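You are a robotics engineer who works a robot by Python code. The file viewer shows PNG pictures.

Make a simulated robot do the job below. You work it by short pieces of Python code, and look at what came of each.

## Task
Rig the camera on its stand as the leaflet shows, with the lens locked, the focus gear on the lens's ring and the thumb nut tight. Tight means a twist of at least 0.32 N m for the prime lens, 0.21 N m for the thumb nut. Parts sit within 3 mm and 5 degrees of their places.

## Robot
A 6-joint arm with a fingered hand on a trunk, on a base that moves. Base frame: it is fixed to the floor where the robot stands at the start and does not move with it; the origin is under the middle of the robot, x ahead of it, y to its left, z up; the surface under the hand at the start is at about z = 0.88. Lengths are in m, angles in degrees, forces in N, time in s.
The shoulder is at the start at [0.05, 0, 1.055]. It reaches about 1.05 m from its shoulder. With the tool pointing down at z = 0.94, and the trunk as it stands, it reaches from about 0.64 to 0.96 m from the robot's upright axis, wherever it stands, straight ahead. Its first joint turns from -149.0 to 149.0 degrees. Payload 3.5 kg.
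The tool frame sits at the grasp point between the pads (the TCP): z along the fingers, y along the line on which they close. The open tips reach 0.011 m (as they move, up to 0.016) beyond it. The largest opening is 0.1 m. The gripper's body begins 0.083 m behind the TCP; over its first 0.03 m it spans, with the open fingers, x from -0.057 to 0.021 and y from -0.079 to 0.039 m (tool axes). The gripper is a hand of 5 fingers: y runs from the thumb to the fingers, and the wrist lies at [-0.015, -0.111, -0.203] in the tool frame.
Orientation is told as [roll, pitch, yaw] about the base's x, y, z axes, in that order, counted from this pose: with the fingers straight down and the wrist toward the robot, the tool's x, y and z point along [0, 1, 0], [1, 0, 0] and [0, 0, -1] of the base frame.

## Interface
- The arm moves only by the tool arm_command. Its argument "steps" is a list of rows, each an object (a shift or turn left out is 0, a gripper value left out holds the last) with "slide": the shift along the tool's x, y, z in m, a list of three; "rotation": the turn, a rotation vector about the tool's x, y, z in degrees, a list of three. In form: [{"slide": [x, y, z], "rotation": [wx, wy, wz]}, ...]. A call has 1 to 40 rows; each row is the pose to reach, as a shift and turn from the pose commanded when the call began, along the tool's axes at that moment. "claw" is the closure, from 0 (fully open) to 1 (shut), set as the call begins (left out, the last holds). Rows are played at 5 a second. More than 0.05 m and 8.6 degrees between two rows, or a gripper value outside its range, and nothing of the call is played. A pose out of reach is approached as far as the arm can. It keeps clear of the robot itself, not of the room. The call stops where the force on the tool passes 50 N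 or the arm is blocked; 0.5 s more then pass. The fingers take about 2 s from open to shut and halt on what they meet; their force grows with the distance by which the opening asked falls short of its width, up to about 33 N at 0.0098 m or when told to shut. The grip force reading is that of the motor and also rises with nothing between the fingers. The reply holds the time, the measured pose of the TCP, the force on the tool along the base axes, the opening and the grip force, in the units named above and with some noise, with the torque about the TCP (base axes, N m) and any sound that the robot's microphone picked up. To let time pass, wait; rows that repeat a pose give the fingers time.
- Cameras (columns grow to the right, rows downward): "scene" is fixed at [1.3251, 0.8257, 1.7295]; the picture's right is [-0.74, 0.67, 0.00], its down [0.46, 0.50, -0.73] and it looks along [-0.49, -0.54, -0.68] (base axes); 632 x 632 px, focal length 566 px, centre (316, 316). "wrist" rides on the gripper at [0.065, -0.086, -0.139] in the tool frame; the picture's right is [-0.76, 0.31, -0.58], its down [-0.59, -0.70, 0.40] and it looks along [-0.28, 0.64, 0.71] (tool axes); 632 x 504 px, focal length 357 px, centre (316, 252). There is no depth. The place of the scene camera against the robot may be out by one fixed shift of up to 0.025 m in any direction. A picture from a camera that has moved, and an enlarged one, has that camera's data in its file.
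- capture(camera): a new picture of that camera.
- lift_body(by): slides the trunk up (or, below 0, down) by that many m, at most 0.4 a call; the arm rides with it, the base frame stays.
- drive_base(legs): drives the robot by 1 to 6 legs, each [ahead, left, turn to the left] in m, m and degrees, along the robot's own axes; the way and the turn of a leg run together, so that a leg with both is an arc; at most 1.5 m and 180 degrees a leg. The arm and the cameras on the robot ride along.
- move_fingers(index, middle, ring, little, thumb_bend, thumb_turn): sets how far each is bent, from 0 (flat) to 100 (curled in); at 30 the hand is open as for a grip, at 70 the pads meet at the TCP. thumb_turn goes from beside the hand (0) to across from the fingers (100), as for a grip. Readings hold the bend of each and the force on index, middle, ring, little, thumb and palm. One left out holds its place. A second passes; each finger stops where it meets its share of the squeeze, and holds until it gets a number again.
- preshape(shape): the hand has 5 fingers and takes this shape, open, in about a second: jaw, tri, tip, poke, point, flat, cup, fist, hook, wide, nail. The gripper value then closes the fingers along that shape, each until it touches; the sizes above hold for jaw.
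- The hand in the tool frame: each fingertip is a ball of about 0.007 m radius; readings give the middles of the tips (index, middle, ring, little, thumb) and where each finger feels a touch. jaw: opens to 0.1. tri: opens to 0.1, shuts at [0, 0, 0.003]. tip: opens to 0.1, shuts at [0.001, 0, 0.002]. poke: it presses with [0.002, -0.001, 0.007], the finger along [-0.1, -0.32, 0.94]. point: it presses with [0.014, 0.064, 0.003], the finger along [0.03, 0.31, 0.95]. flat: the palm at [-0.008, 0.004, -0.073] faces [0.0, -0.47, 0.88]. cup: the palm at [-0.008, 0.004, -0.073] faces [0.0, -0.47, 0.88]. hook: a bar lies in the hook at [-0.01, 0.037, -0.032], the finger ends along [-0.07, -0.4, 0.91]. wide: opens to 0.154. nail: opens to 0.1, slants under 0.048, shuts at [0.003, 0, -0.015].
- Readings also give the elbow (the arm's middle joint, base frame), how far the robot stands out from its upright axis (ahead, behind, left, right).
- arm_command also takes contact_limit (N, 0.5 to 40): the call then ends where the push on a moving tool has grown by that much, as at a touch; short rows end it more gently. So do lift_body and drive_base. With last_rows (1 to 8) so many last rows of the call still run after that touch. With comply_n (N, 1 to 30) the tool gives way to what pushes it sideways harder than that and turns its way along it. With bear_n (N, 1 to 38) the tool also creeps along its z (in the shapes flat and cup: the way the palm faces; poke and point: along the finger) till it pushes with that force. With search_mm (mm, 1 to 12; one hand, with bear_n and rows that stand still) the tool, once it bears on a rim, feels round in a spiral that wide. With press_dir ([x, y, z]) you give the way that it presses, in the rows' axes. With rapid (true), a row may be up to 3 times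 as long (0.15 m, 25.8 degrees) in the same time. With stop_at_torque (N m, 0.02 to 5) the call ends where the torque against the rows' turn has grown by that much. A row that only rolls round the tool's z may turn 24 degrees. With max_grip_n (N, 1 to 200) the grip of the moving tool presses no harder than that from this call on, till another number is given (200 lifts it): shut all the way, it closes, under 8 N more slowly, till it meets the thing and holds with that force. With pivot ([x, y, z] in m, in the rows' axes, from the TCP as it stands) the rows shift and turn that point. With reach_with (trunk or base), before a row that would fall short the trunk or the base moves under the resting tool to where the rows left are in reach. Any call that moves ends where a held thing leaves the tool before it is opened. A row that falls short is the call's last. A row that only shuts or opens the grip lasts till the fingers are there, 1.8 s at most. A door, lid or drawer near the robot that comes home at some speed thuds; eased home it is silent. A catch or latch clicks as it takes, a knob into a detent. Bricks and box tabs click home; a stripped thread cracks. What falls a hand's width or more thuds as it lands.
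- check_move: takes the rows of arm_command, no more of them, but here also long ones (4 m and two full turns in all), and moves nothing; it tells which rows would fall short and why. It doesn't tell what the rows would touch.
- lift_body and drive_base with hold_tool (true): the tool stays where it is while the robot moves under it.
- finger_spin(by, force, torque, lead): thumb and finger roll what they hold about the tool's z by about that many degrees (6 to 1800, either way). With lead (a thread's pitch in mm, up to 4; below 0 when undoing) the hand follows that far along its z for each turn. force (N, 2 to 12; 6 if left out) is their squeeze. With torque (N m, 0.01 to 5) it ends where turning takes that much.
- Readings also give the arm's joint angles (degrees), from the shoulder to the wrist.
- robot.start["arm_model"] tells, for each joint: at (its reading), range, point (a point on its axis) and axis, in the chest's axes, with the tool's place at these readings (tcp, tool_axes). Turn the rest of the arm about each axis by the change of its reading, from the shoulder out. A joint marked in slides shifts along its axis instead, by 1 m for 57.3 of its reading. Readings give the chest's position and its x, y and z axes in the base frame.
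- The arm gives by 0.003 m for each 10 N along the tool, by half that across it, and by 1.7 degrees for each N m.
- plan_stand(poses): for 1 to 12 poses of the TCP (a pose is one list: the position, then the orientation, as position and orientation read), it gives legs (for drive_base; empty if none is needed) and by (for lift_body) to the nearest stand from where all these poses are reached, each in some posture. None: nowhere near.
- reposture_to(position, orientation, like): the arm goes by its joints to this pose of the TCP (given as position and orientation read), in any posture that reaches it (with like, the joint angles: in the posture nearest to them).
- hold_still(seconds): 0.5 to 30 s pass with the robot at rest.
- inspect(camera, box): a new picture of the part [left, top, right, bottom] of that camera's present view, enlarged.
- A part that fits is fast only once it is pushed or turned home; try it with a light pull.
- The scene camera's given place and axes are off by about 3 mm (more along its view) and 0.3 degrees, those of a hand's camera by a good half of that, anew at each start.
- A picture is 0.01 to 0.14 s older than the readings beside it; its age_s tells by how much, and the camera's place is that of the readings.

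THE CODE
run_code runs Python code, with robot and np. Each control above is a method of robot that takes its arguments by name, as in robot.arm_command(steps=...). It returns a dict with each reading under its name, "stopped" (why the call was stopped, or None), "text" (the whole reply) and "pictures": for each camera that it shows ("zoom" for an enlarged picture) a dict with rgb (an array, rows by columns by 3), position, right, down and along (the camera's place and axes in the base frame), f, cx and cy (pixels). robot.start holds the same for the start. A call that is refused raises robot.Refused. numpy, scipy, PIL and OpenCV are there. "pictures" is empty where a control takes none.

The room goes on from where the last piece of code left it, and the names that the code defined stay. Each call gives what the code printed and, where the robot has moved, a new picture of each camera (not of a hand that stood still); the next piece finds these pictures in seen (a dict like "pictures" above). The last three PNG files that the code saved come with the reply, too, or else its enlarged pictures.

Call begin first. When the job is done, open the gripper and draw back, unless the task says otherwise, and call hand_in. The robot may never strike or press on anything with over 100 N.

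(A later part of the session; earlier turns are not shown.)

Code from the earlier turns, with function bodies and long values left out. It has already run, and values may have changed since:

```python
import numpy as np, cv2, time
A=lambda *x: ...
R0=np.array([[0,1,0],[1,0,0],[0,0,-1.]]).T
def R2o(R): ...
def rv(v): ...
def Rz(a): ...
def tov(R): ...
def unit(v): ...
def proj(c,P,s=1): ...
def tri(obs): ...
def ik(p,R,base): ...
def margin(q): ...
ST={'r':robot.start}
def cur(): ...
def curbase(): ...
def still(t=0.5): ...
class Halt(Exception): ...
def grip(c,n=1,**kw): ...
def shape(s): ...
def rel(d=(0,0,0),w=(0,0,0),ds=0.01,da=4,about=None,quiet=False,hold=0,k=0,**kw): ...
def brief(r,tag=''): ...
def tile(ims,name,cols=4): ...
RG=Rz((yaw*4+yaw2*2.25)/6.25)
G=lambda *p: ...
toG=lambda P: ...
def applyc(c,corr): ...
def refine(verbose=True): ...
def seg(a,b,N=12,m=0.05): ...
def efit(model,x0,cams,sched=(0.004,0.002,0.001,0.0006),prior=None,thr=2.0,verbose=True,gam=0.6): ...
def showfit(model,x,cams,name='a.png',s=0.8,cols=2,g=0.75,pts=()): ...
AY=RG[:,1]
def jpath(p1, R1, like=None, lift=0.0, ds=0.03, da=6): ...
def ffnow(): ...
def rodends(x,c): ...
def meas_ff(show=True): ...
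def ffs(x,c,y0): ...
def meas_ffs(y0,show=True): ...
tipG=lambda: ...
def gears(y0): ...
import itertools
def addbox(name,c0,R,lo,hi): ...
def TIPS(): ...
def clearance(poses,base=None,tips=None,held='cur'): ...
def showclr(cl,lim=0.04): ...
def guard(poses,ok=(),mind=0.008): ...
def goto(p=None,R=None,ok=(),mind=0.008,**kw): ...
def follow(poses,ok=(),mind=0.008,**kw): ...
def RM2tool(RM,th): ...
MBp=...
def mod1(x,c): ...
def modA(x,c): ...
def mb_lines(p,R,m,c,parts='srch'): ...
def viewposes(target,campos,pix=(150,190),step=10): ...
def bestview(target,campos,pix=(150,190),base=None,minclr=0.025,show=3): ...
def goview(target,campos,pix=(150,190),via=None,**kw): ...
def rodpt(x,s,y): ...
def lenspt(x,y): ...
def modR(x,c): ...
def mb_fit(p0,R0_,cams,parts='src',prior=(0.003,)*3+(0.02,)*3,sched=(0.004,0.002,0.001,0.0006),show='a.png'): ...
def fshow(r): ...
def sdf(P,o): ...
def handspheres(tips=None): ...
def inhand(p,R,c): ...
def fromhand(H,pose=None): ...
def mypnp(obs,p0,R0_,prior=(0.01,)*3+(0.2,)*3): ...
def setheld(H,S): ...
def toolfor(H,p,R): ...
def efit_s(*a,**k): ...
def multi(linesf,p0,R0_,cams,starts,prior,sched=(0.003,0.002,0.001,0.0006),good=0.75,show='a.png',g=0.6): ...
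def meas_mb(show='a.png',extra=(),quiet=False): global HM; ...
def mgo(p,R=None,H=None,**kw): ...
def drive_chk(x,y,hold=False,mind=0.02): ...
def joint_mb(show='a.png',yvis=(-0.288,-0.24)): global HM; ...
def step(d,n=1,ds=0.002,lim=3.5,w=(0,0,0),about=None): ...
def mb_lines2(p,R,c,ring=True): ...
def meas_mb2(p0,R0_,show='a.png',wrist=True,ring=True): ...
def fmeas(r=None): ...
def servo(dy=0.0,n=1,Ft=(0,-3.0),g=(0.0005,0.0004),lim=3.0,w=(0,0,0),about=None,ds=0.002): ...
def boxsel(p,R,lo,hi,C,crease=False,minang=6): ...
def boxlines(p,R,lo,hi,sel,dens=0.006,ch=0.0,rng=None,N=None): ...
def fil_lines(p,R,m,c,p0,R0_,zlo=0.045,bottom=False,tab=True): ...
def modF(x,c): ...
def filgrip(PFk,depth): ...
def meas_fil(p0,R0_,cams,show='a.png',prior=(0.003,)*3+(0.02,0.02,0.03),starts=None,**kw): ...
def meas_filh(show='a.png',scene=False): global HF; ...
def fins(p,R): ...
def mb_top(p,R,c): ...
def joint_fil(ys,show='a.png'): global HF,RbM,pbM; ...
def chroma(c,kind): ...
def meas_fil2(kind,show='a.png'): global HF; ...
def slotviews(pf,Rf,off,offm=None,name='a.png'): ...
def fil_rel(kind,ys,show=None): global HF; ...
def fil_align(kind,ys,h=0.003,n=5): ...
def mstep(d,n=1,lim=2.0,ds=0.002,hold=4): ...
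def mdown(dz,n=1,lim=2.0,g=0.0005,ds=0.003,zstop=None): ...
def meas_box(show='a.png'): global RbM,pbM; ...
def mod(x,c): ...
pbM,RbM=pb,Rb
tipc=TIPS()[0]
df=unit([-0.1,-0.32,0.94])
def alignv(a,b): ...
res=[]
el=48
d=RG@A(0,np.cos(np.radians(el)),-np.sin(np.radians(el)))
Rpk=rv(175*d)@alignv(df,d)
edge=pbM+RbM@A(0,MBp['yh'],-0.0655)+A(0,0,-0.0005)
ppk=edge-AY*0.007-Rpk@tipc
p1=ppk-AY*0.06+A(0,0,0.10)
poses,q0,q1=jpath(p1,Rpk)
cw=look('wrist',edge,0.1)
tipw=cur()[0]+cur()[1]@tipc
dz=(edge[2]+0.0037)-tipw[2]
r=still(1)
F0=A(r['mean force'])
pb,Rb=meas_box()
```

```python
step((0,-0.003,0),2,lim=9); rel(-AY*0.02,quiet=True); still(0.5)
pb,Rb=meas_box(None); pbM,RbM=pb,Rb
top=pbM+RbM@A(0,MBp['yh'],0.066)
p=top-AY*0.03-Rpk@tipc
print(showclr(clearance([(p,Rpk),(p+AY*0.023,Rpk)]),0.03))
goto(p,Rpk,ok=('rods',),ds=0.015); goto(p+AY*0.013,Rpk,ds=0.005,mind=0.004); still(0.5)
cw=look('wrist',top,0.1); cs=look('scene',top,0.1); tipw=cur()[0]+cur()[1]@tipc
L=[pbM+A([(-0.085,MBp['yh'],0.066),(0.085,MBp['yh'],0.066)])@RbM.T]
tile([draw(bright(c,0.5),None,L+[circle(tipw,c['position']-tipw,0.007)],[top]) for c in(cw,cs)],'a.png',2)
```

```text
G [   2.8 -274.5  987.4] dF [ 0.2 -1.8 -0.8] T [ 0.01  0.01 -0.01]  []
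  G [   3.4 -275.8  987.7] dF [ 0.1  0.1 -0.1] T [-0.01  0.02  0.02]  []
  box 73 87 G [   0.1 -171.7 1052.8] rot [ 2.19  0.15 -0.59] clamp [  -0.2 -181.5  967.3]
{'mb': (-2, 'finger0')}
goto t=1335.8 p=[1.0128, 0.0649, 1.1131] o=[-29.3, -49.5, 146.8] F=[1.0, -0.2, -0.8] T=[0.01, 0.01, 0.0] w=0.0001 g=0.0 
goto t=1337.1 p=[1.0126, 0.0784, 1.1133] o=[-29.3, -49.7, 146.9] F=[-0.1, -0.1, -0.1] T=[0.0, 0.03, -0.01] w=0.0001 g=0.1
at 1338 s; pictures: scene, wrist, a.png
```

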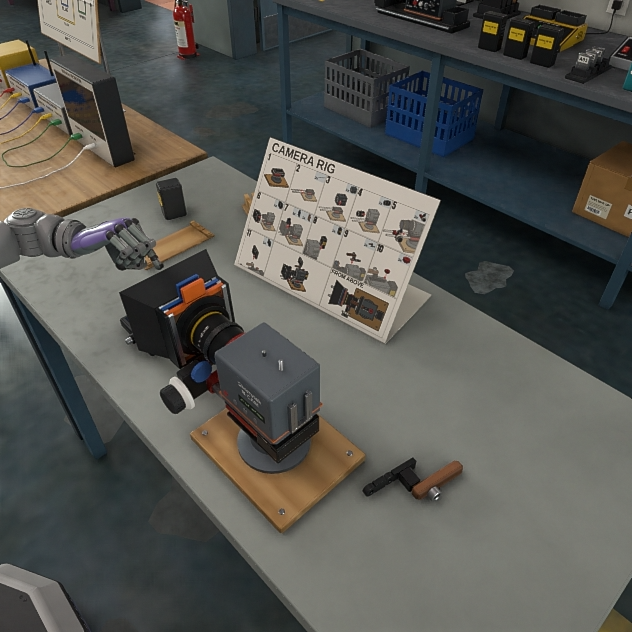

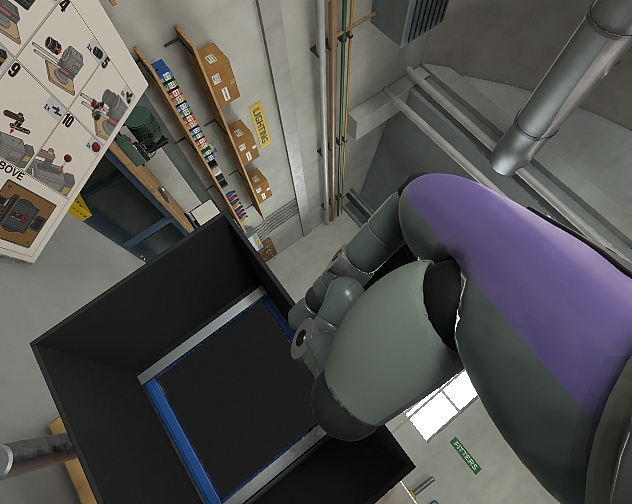

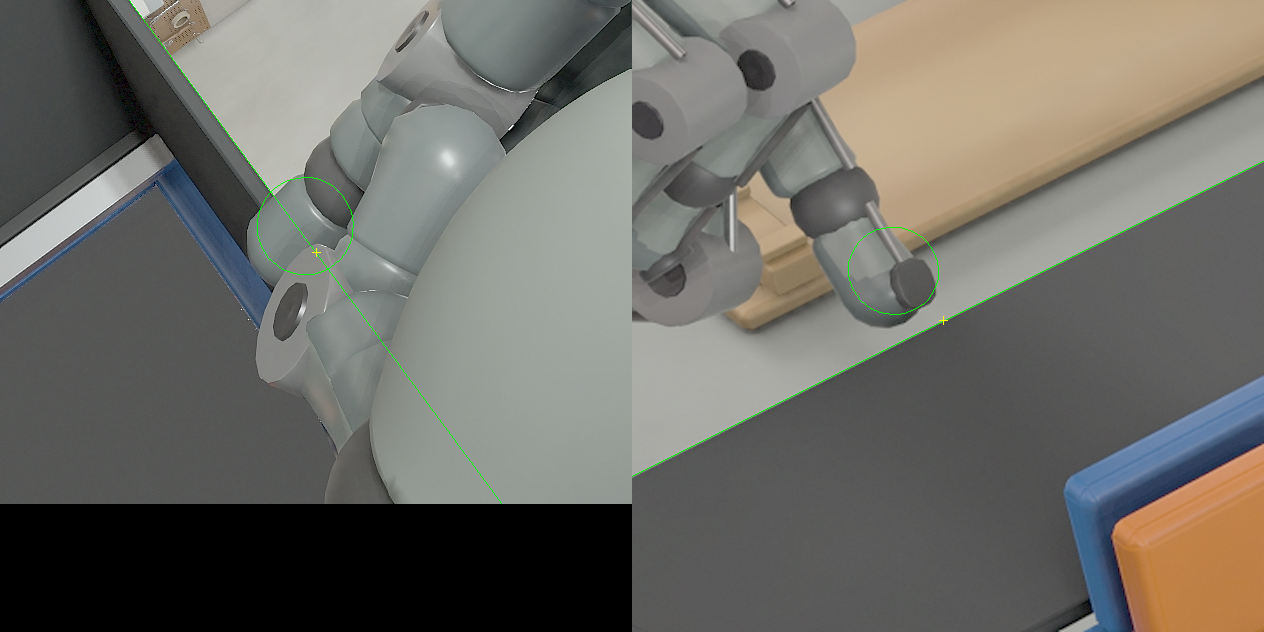

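```python
r=still(1); F0=A(r['mean force'])
step((0,0.0025,0),3,lim=0.6)
for i in range(10):
    ok=step((0,0.0008,0),1,lim=4.0)
    F=fmeas()-RG.T@F0
    if np.linalg.norm(F)>0.6:
        pb,Rb=meas_box(None)
        if tov(RG.T@Rb)[0]<1.35: break
    if not ok: break
brief(ST['r'])
step((0,-0.002,0),3,lim=9); still(1); pb,Rb=meas_box()
```

```text
G [   2.1 -286.4 1113.6] dF [0.2 0.3 0.2] T [0.02 0.02 0.03]  []
  G [   2.4 -284.1 1114.2] dF [-0.4 -0.1 -0.1] T [ 0.01 -0.01 -0.02]  []
  G [   3.3 -280.9 1113.7] dF [-0.2 -0.  -0.2] T [0.01 0.01 0.  ]  []
  G [   2.4 -281.1 1114.4] dF [-0.2 -0.1 -0.3] T [0.01 0.01 0.  ]  []
  G [   2.8 -279.2 1113.8] dF [-0.3 -1.1  0.3] T [-0.01 -0.03  0.  ]  []
  box 73 87 G [   0.2 -171.4 1052.8] rot [ 1.97  0.21 -0.53] clamp [  -0.3 -181.5  967.4]
  G [   2.4 -280.8 1113.9] dF [-0.4 -0.7  0.4] T [-0.01  0.01  0.01]  []
  box 74 87 G [   0.2 -171.4 1052.8] rot [ 1.97  0.22 -0.52] clamp [  -0.3 -181.5  967.4]
  G [   3.1 -279.2 1113.3] dF [ 0.  -1.2 -0.3] T [0.   0.03 0.  ]  []
  box 73 87 G [   0.2 -171.4 1052.8] rot [ 1.84  0.27 -0.46] clamp [  -0.3 -181.6  967.4]
  G [   3.  -278.7 1113.7] dF [-0.3 -1.9 -0.3] T [-0.01 -0.01  0.03]  []
  box 76 87 G [   0.5 -171.2 1052.6] rot [ 1.13  0.33 -1.04] clamp [  -0.2 -182.5  967.4]
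 t=1348.4 p=[1.0137, 0.0888, 1.1137] o=[-29.3, -49.7, 146.8] F=[-0.11, -1.92, -0.32] T=[-0.01, -0.01, 0.03] w=0.0001 g=0.1 touch: [[-0.0033, 0.0041, 0.0054], -, -, -, -]
  G [   3.2 -280.2 1114.4] dF [-0.1 -0.1 -0.2] T [-0.03  0.03  0.01]  []
  G [   2.5 -280.9 1113.5] dF [0.2 0.2 0.2] T [-0.   -0.01 -0.01]  []
  G [   2.2 -283.2 1115.2] dF [ 0.1 -0.1  0.2] T [-0.02 -0.02  0.01]  []
  box 76 87 G [   0.6 -171.2 1052.6] rot [ 1.28  0.3  -1.15] clamp [  -0.  -182.3  967.4]
at 1353 s; pictures: scene, wrist, a.png
```

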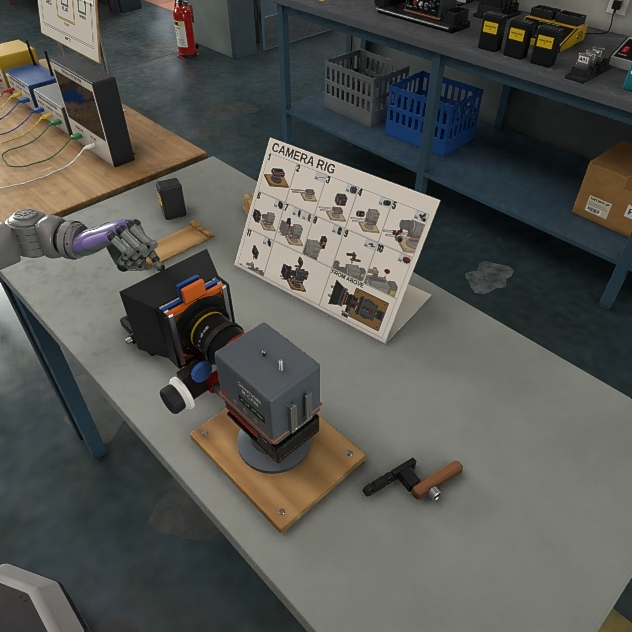

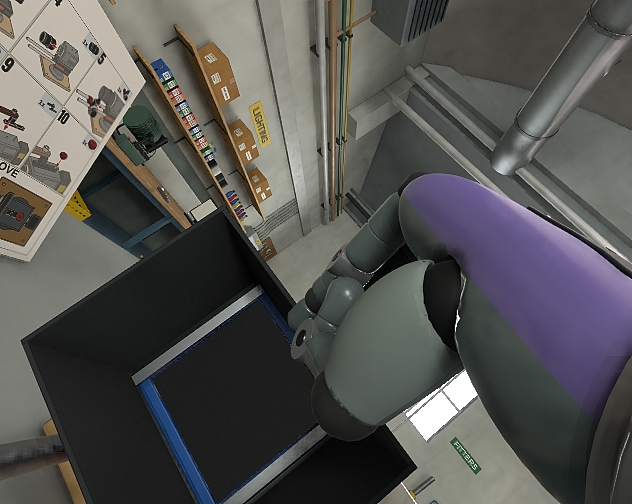

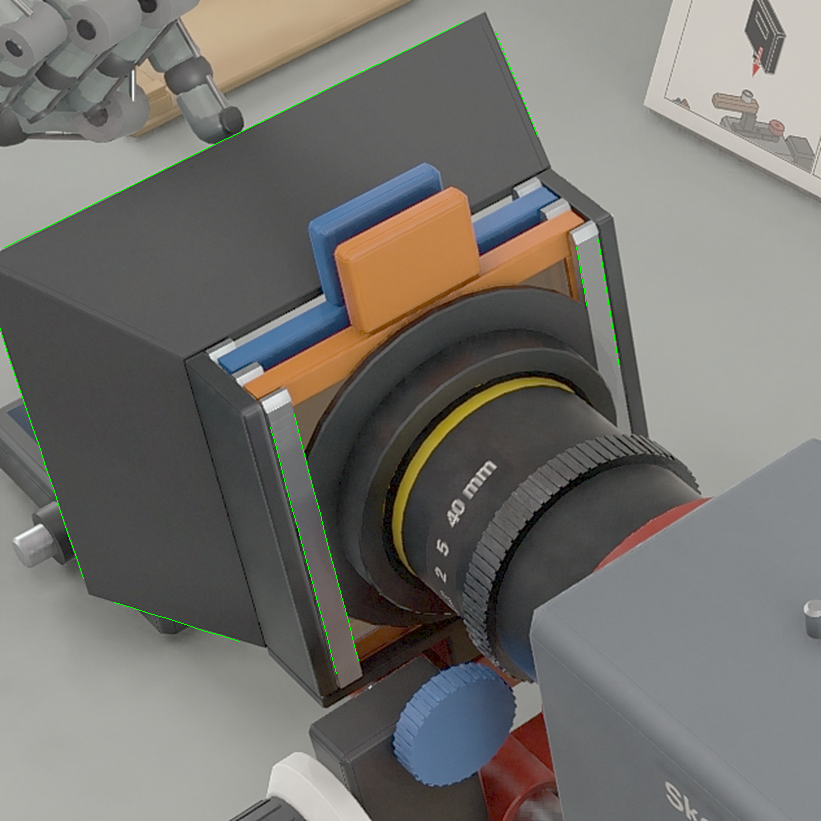

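```python
pbM,RbM=pb,Rb
addbox('mb',pbM,RbM,(-0.085,-0.098,-0.066),(0.085,-0.032,0.066)); addbox('stage',pbM,RbM,(-0.061,-0.032,-0.098),(0.061,0.012,0.059)); addbox('tabs',pbM,RbM,(-0.02,-0.026,0.05),(0.02,-0.004,0.085))
addbox('rack',(0.562,-0.221,0.88),Rz(-19.4),(-0.05,-0.06,0),(0.05,0.06,0.04))
rel(-AY*0.05,quiet=True); rel((0,-0.03,0.07),quiet=True)
poses,q0,q1=jpath(A(0.98,-0.08,1.22),Rz(180)@R0); follow(poses,mind=0.02); shape('jaw')
drive_chk(1.55,-0.36)
BT=A(0.74,-0.38,0.93); BV=[]
for cp in [(0.92,-0.36,1.16),(0.84,-0.56,1.12),(0.72,-0.57,1.14)]:
    try:
        goview(BT,cp); BV.append(look('wrist',BT,0.15))
    except Halt as e: print(cp,e)
BV.append(look('scene',BT,0.15))
tile([draw(bright(c,0.55),None) for c in BV],'a.png',2)
```

```text
{}
15 rows; sweep [ 0.913  -0.1899  1.1092] [1.1328 0.0903 1.37  ] margin 16.6
follow t=1359.7 p=[0.9811, -0.0809, 1.221] o=[-0.2, -0.2, 180.0] F=[0.8, 0.0, -0.1] T=[0.0, -0.01, 0.02] w=0.0001 g=0.1 
  drive clr {}
drive t=1363.1 p=[0.8146, -0.4379, 1.2222] o=[-0.2, -0.2, 179.9] F=[-0.3, 0.7, -0.4] T=[0.0, -0.01, 0.0] w=0.0986 g=0.1 
  base [  1.5498  -0.3649 180.       1.2097]
goto t=1365.7 p=[0.8296, -0.2822, 1.03] o=[-3.1, -3.6, 177.0] F=[0.3, -0.6, 0.6] T=[0.03, 0.01, 0.0] w=0.0986 g=0.0 
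goto t=1368.7 p=[0.8269, -0.3964, 1.0581] o=[-38.3, -5.7, 150.7] F=[0.2, 0.4, -0.7] T=[-0.01, -0.01, 0.01] w=0.0986 g=0.0 
goto t=1371.1 p=[0.7777, -0.4138, 1.0805] o=[-47.8, 8.8, 131.8] F=[0.4, 0.0, -0.8] T=[-0.03, 0.01, 0.03] w=0.0987 g=0.0
at 1372 s; pictures: scene, wrist, a.png
```

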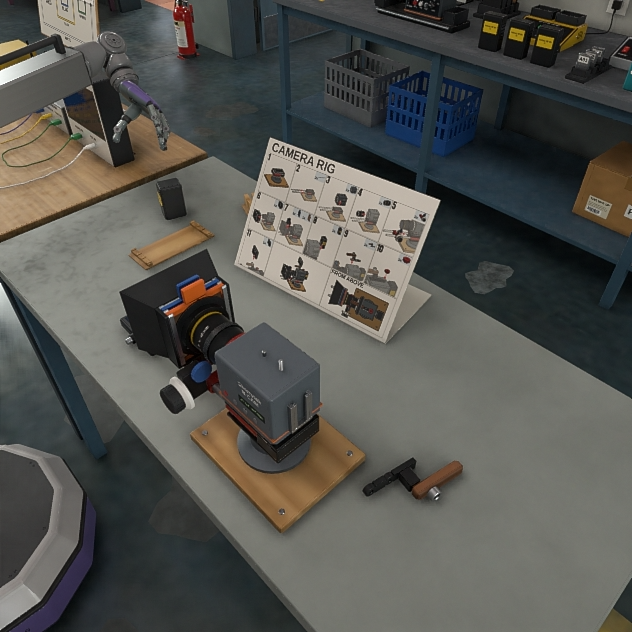

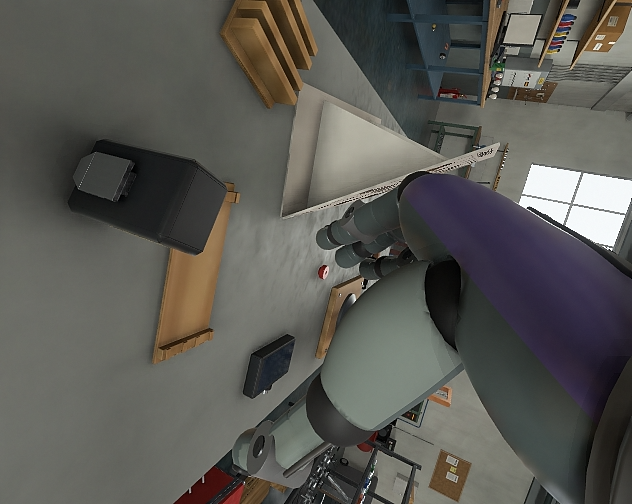

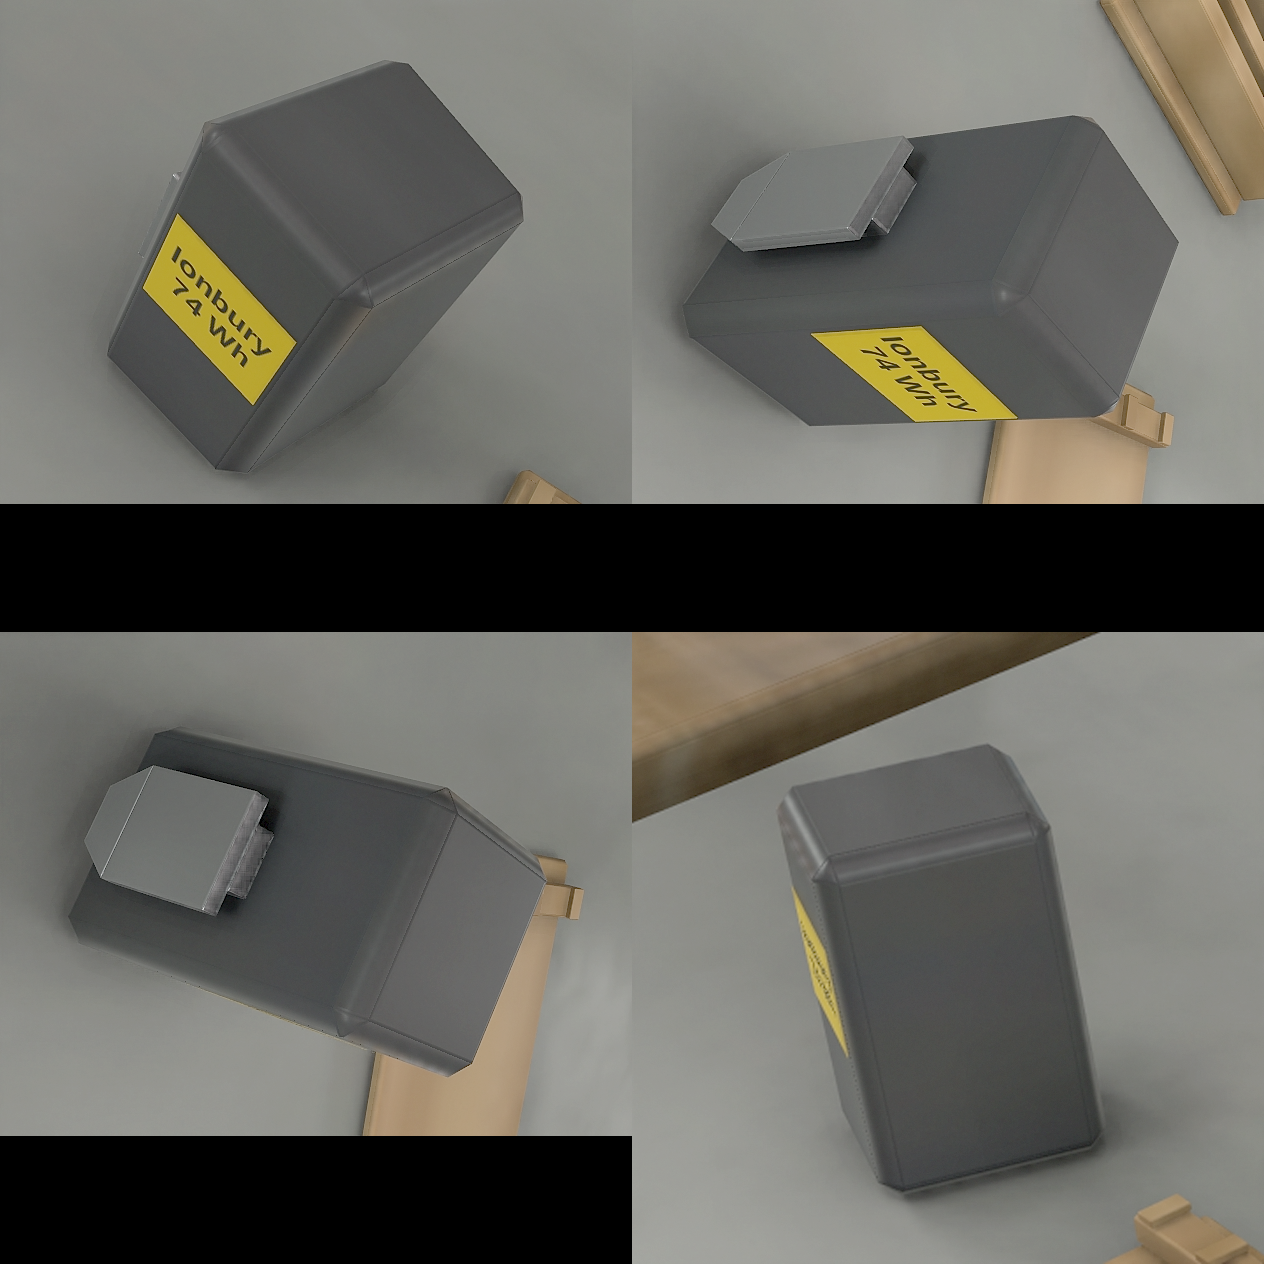

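```python
v0,v1,v2,v3=BV; P={}
P['lTL']=tri([(v0,177,214),(v1,290,326)]); P['lTR']=tri([(v0,296,343),(v1,385,418)]); P['lBR']=tri([(v0,251,405),(v1,283,421)]); P['lBL']=tri([(v0,143,289),(v1,179,334)])
P['wTm']=tri([(v1,268,137),(v2,252,158)]); P['wTp']=tri([(v1,218,222),(v2,203,274)]); P['wBp']=tri([(v1,100,240),(v2,103,245)]); P['wBm']=tri([(v1,158,152),(v2,153,134)])
P['tipm']=tri([(v1,110,179),(v2,105,152)]); P['tipp']=tri([(v1,81,222),(v2,84,209)])
P['nTm']=tri([(v1,285,181),(v2,274,203)]); P['nTp']=tri([(v1,255,233),(v2,245,266)])
for k,v in P.items(): print(k,v)
```

```text
lTL (array([ 0.7686, -0.402 ,  0.9501]), [0.25, 0.25])
lTR (array([ 0.7785, -0.3697,  0.9498]), [0.35, 0.35])
lBR (array([ 0.7787, -0.37  ,  0.9203]), [0.2, 0.2])
lBL (array([ 0.7687, -0.4019,  0.9201]), [0.31, 0.31])
wTm (array([ 0.7217, -0.401 ,  0.9305]), [0.42, 0.42])
wTp (array([ 0.7477, -0.4102,  0.933 ]), [0.32, 0.32])
wBp (array([ 0.7485, -0.4092,  0.8989]), [0.16, 0.16])
wBm (array([ 0.7219, -0.4013,  0.8985]), [0.25, 0.25])
tipm (array([ 0.7286, -0.4032,  0.8871]), [0.77, 0.77])
tipp (array([ 0.7421, -0.4074,  0.8884]), [0.36, 0.36])
nTm (array([ 0.7302, -0.3959,  0.9328]), [0.25, 0.25])
nTp (array([ 0.745 , -0.3999,  0.932 ]), [0.24, 0.24])
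at 1372 s; pictures: none, as the robot has not moved
```

```python
src='''
from scipy.spatial import ConvexHull
def chbox(lo,hi,c):
    lo=A(lo); hi=A(hi); V=[]
    for s in itertools.product((0,1),repeat=3):
        s=np.array(s); P=np.where(s,hi,lo); d=np.where(s,-c,c)
        for k in range(3):
            Q=P+d; Q[k]=P[k]; V.append(Q)
    return np.array(V)
def hullsel(Vw,c,minlen=0.008,step=0.005):
    h=ConvexHull(proj(c,Vw)).vertices; out=[]
    for a,b in zip(h,np.roll(h,-1)):
        l=np.linalg.norm(Vw[a]-Vw[b])
        if l>minlen: out.append((a,b,max(3,int(l/step))))
    return out
def hulllines(Vw,sel): return [seg(Vw[a],Vw[b],n,0.08) for a,b,n in sel]
'''
open('lib13.py','w').write(src); exec(src)
BP=dict(a=0.030,b=0.0232,H=0.100,c=0.005,yo=-0.030,t=0.004,w=0.014,z0=0.008,z1=0.019,z2=0.0525,wt=0.007,lw=0.0168,l0=0.040,l1=0.070)
pB0=A(0.7448,-0.3770,0.880); RB0=Rz(-17.3)
def bat_body(m): return chbox((-m['a'],-m['b'],0),(m['a'],m['b'],m['H']),m['c'])
def bat_lines(p,R,m,c,p0,R0_,wedge=True,label=True):
    W=lambda L:p+np.array(L)@R.T; C=(c['position']-p0)@R0_
    L=hulllines(W(bat_body(m)),hullsel(p0+bat_body(BP)@R0_.T,c))
    if label and C[0]>0.06:
        q=[(m['a'],-m['lw'],m['l0']),(m['a'],m['lw'],m['l0']),(m['a'],m['lw'],m['l1']),(m['a'],-m['lw'],m['l1'])]
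        L+=[W(seg(q[i],q[(i+1)%4],7,0.1)) for i in range(4)]
    if wedge and C[1]<-0.1:
        y=m['yo']
        for s in(1,-1):
            yy=y+m['t'] if C[0]*s>0.02 else y
            L+=[W(seg((s*m['w'],yy,m['z1']),(s*m['w'],yy,m['z2']),8,0.1)),W(seg((s*m['wt'],y,m['z0']),(s*m['w'],y,m['z1']),4,0.15))]
        L+=[W(seg((-m['wt'],y,m['z0']),(m['wt'],y,m['z0']),4,0.15)),W(seg((-m['w'],y,m['z1']),(m['w'],y,m['z1']),6,0.1))]
    return L
for i,c in enumerate(BV): c['id']=i
kb=list(BP)
def modB(x,c):
    m=dict(BP)
    for k,d in zip(kb,x[12:]): m[k]+=d
    off=np.zeros(3) if c['id']==3 else x[3+3*c['id']:6+3*c['id']]
    return bat_lines(pB0+A(x[0],x[1],0)+off,Rz(np.degrees(x[2]))@RB0,m,c,pB0,RB0)
showfit(modB,np.zeros(12+len(kb)),BV,'b.png',s=0.8,g=0.55)
x=efit(modB,np.zeros(12+len(kb)),BV,sched=(0.005,0.003,0.002,0.001,0.0006),prior=[0.003,0.003,0.02]+[0.001]*9+[0.003]*len(kb))
print((x[:2]*1000).round(1),np.degrees(x[2]).round(2),(x[3:12]*1000).round(1),{k:round(float(BP[k]+d)*1000,1) for k,d in zip(kb,x[12:])})
showfit(modB,x,BV,'a.png',s=1,g=0.55); xB=x
```

```text
efit: 383/416 pts, inliers 368, median 0.03 mm
[0.2 0.7] 0.35 [-0.2 -1.   0.3  0.8 -0.9  0.5 -0.8 -0.7 -0.3] {'a': 29.1, 'b': 23.2, 'H': 94.4, 'c': 5.4, 'yo': -31.3, 't': 3.2, 'w': 14.0, 'z0': 10.5, 'z1': 20.9, 'z2': 52.5, 'wt': 7.2, 'lw': 17.0, 'l0': 39.0, 'l1': 69.1}
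at 1372 s; pictures: b.png, a.png
```

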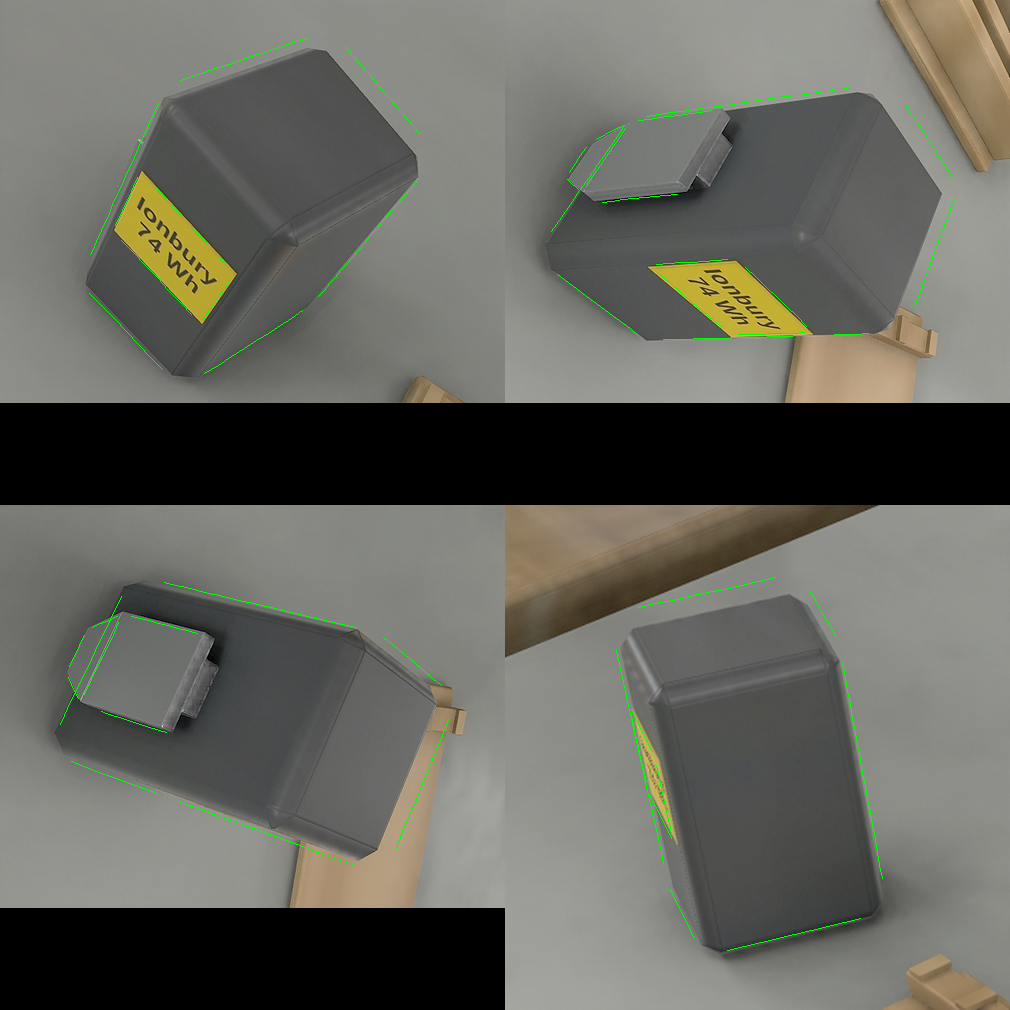

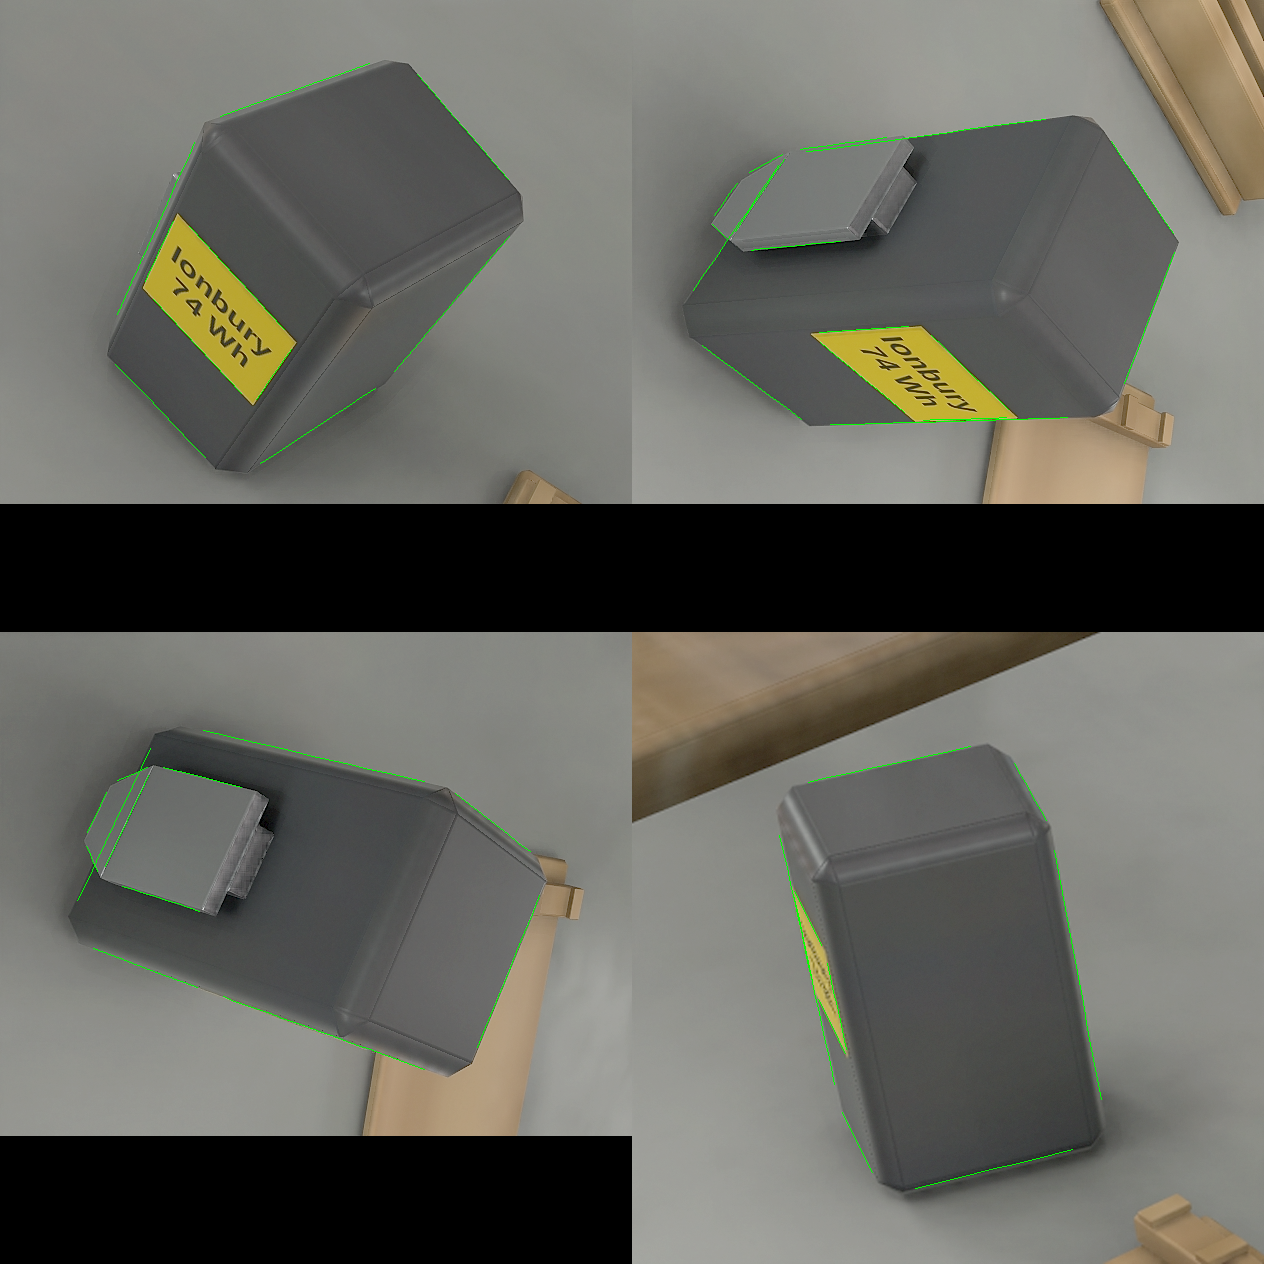

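```python
for k,d in zip(kb,xB[12:]): BP[k]+=d
pB,RB=pB0+A(xB[0],xB[1],0),Rz(np.degrees(xB[2]))@RB0
goto(A(0.84,-0.36,1.24),Rz(180)@R0,quiet=True)
drive_chk(1.70,-0.3); drive_chk(1.72,0.58)
RC=G(0,0.065,1.05); RV=[]
for cp in [(1.12,0.60,1.16),(0.97,0.60,1.24),(1.03,0.47,1.32)]:
    try:
        goview(RC,cp); co=refine(); RV.append(applyc(look('wrist',RC,0.10),co))
    except Halt as e: print(cp,e)
RV.append(look('scene',RC,0.10))
tile([draw(bright(c,0.55),None) for c in RV],'a.png',2)
```

```text
drive clr {}
drive t=1376.2 p=[0.9923, -0.2969, 1.2399] o=[0.0, 0.1, 179.8] F=[0.0, 0.3, 0.0] T=[-0.05, 0.0, -0.01] w=0.0987 g=0.1 
  base [  1.7035  -0.3016 180.       1.2097]
  drive clr {}
drive t=1381.0 p=[1.0129, 0.5853, 1.2388] o=[-0.2, 0.0, 179.4] F=[0.2, -0.4, -0.1] T=[0.02, 0.04, 0.01] w=0.0987 g=0.1 
  base [  1.7236   0.5764 179.5      1.2098]
goto t=1383.3 p=[1.0094, 0.5512, 1.0305] o=[31.8, -13.4, -164.8] F=[-0.3, 0.4, -0.9] T=[-0.03, -0.03, 0.0] w=0.0987 g=0.0 
refine n 2 [-0.58  0.3  -0.37] [0.03 0.04 0.03] res 0.6
goto t=1386.0 p=[0.9778, 0.5677, 1.0684] o=[37.3, 26.2, -147.2] F=[-0.1, 0.5, 0.4] T=[0.01, -0.03, 0.01] w=0.0987 g=0.1 
refine n 2 [-0.8   0.28  0.38] [ 0.    0.05 -0.05] res 1.1
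goto t=1388.6 p=[1.0091, 0.5379, 1.1598] o=[-1.7, 27.1, -173.6] F=[0.0, 0.3, -0.5] T=[-0.03, 0.02, 0.01] w=0.0987 g=0.1 
refine n 2 [0.16 0.6  0.09] [ 0.07 -0.02  0.04] res 0.6
at 1389 s; pictures: scene, wrist, a.png
```

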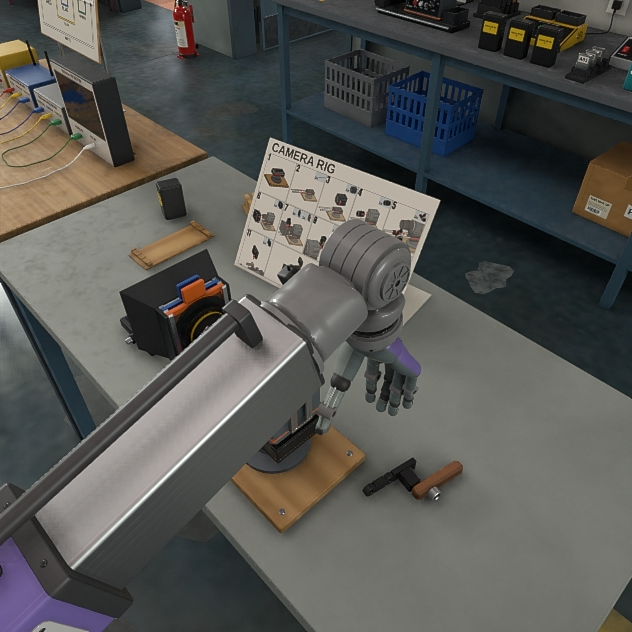

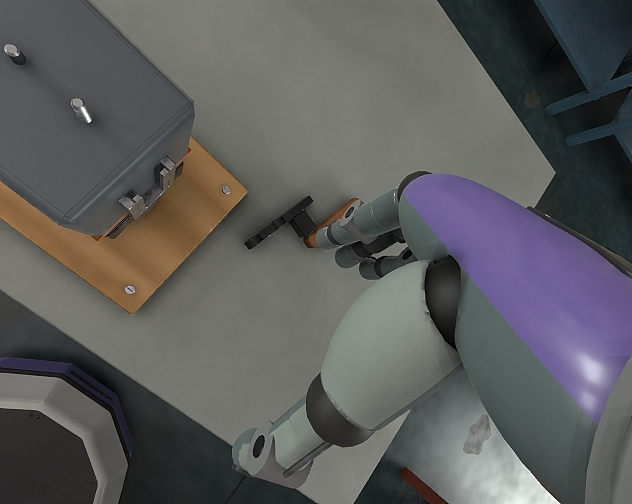

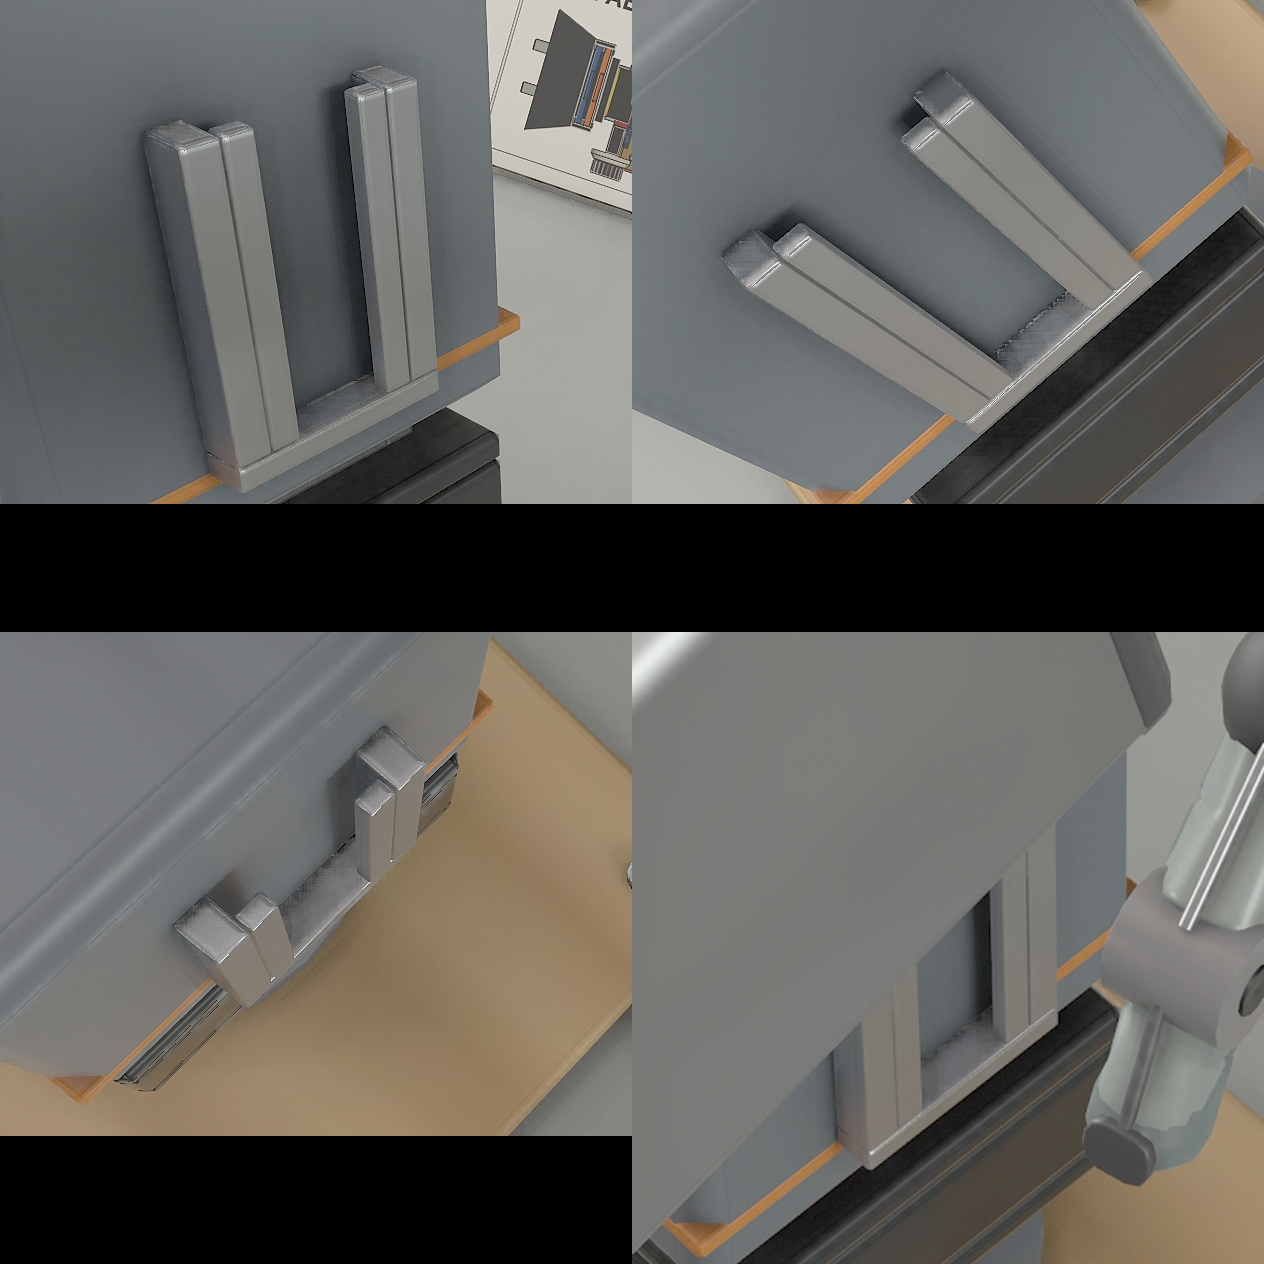

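```python
v0,v1,v2,v3=RV; P={}
P['p rear outer']=[(v0,182,152),(v1,118,289),(v2,213,330)]
P['p rear inner']=[(v0,219,141),(v1,147,262),(v2,246,300)]
P['p front outer']=[(v0,146,131),(v1,90,257),(v2,174,292)]
P['p lip rear']=[(v0,252,130),(v1,179,233),(v2,278,275)]
P['p lip front']=[(v0,238,122),(v1,168,224),(v2,261,260)]
P['m rear outer']=[(v0,416,81),(v1,341,102),(v2,424,133)]
P['m lip rear']=[(v0,358,98),(v1,276,148),(v2,372,183)]
P['m lip front']=[(v0,345,89),(v1,269,137),(v2,355,167)]
P['m front inner']=[(v0,352,73),(v1,282,95),(v2,357,121)]
P['stop p']=[(v0,241,468),(v1,336,424),(v3,236,523)]
P['stop m']=[(v0,437,372),(v1,510,270),(v3,425,378)]
for k,v in P.items(): X,e=tri(v); print(k,(toG(X)*1000).round(1),e)
```

```text
p rear outer [  20.2   67.3 1073. ] [0.41, 0.45, 0.46]
p rear inner [  14.4   67.4 1073.2] [0.24, 0.43, 0.35]
p front outer [  20.1   60.3 1073.6] [0.22, 0.58, 0.43]
p lip rear [   8.8   67.5 1073.4] [0.14, 0.06, 0.09]
p lip front [   9.    64.8 1073.5] [0.19, 0.36, 0.27]
m rear outer [ -20.7   67.6 1073.4] [0.24, 0.38, 0.25]
m lip rear [  -9.7   67.4 1073.7] [0.16, 0.33, 0.36]
m lip front [  -9.9   64.5 1073.8] [0.18, 0.42, 0.3]
m front inner [ -15.1   60.1 1073.7] [0.18, 0.3, 0.23]
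stop p [  20.2   68.1 1019.1] [0.5, 0.38, 0.45]
stop m [ -20.7   68.  1018.7] [0.11, 0.26, 0.28]
at 1389 s; pictures: none, as the robot has not moved
```

```python
goto(A(1.01,0.56,1.25),Rz(180)@R0,quiet=True); shape('tri'); grip(0.1,n=1,max_grip_n=20)
drive_chk(1.72,-0.36); drive_chk(1.53,-0.36)
def batgrip(p,R,depth=0.020): return p+R@A(0,-0.001,BP['H']-depth),R@Rz(180)@R0
pg,Rg=batgrip(pB,RB)
goto(pg+A(0,0,0.06),Rg); still(0.5)
cw=look('wrist',pB+A(0,0,0.05),0.16)
def mod(x,c): return bat_lines(pB+A(x[0],x[1],x[2]),Rz(np.degrees(x[3]))@RB,BP,c,pB,RB)
x,n,N=efit_s(mod,np.zeros(4),[cw],sched=(0.003,0.002,0.001,0.0006),prior=[0.002,0.002,0.0007,0.01]); print(n,N,x[:3]*1000,np.degrees(x[3])); showfit(mod,x,[cw],'a.png',s=1.2,cols=1)
```

```text
grip t=1392.7 p=[1.01, 0.5602, 1.2498] o=[-0.2, 0.1, -180.0] F=[-0.01, 0.02, -0.18] T=[0.02, -0.01, -0.01] w=0.0901 g=0.0 
  ff [0.0, 0.0, 0.0, 0.0, 0.0, 0.0]
  drive clr {}
drive t=1397.8 p=[1.0062, -0.3798, 1.2503] o=[-0.3, 0.1, -179.9] F=[0.4, 0.3, -0.1] T=[0.0, 0.0, 0.03] w=0.0901 g=0.1 
  base [  1.7232  -0.3634 179.7      1.2112]
  drive clr {}
drive t=1399.5 p=[0.8163, -0.3757, 1.2518] o=[-0.1, 0.1, -179.8] F=[1.2, -0.1, 0.3] T=[0.01, 0.0, -0.02] w=0.0901 g=0.1 
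  base [  1.5305  -0.3565 179.9      1.2114]
goto t=1402.2 p=[0.7436, -0.3777, 1.0128] o=[0.0, -0.1, 162.9] F=[0.5, 0.6, 0.2] T=[-0.05, 0.0, 0.02] w=0.0901 g=0.1 
77 92 [-1.1516 -1.1481 -1.7233] 0.24351870583069152
at 1403 s; pictures: scene, wrist, a.png
```

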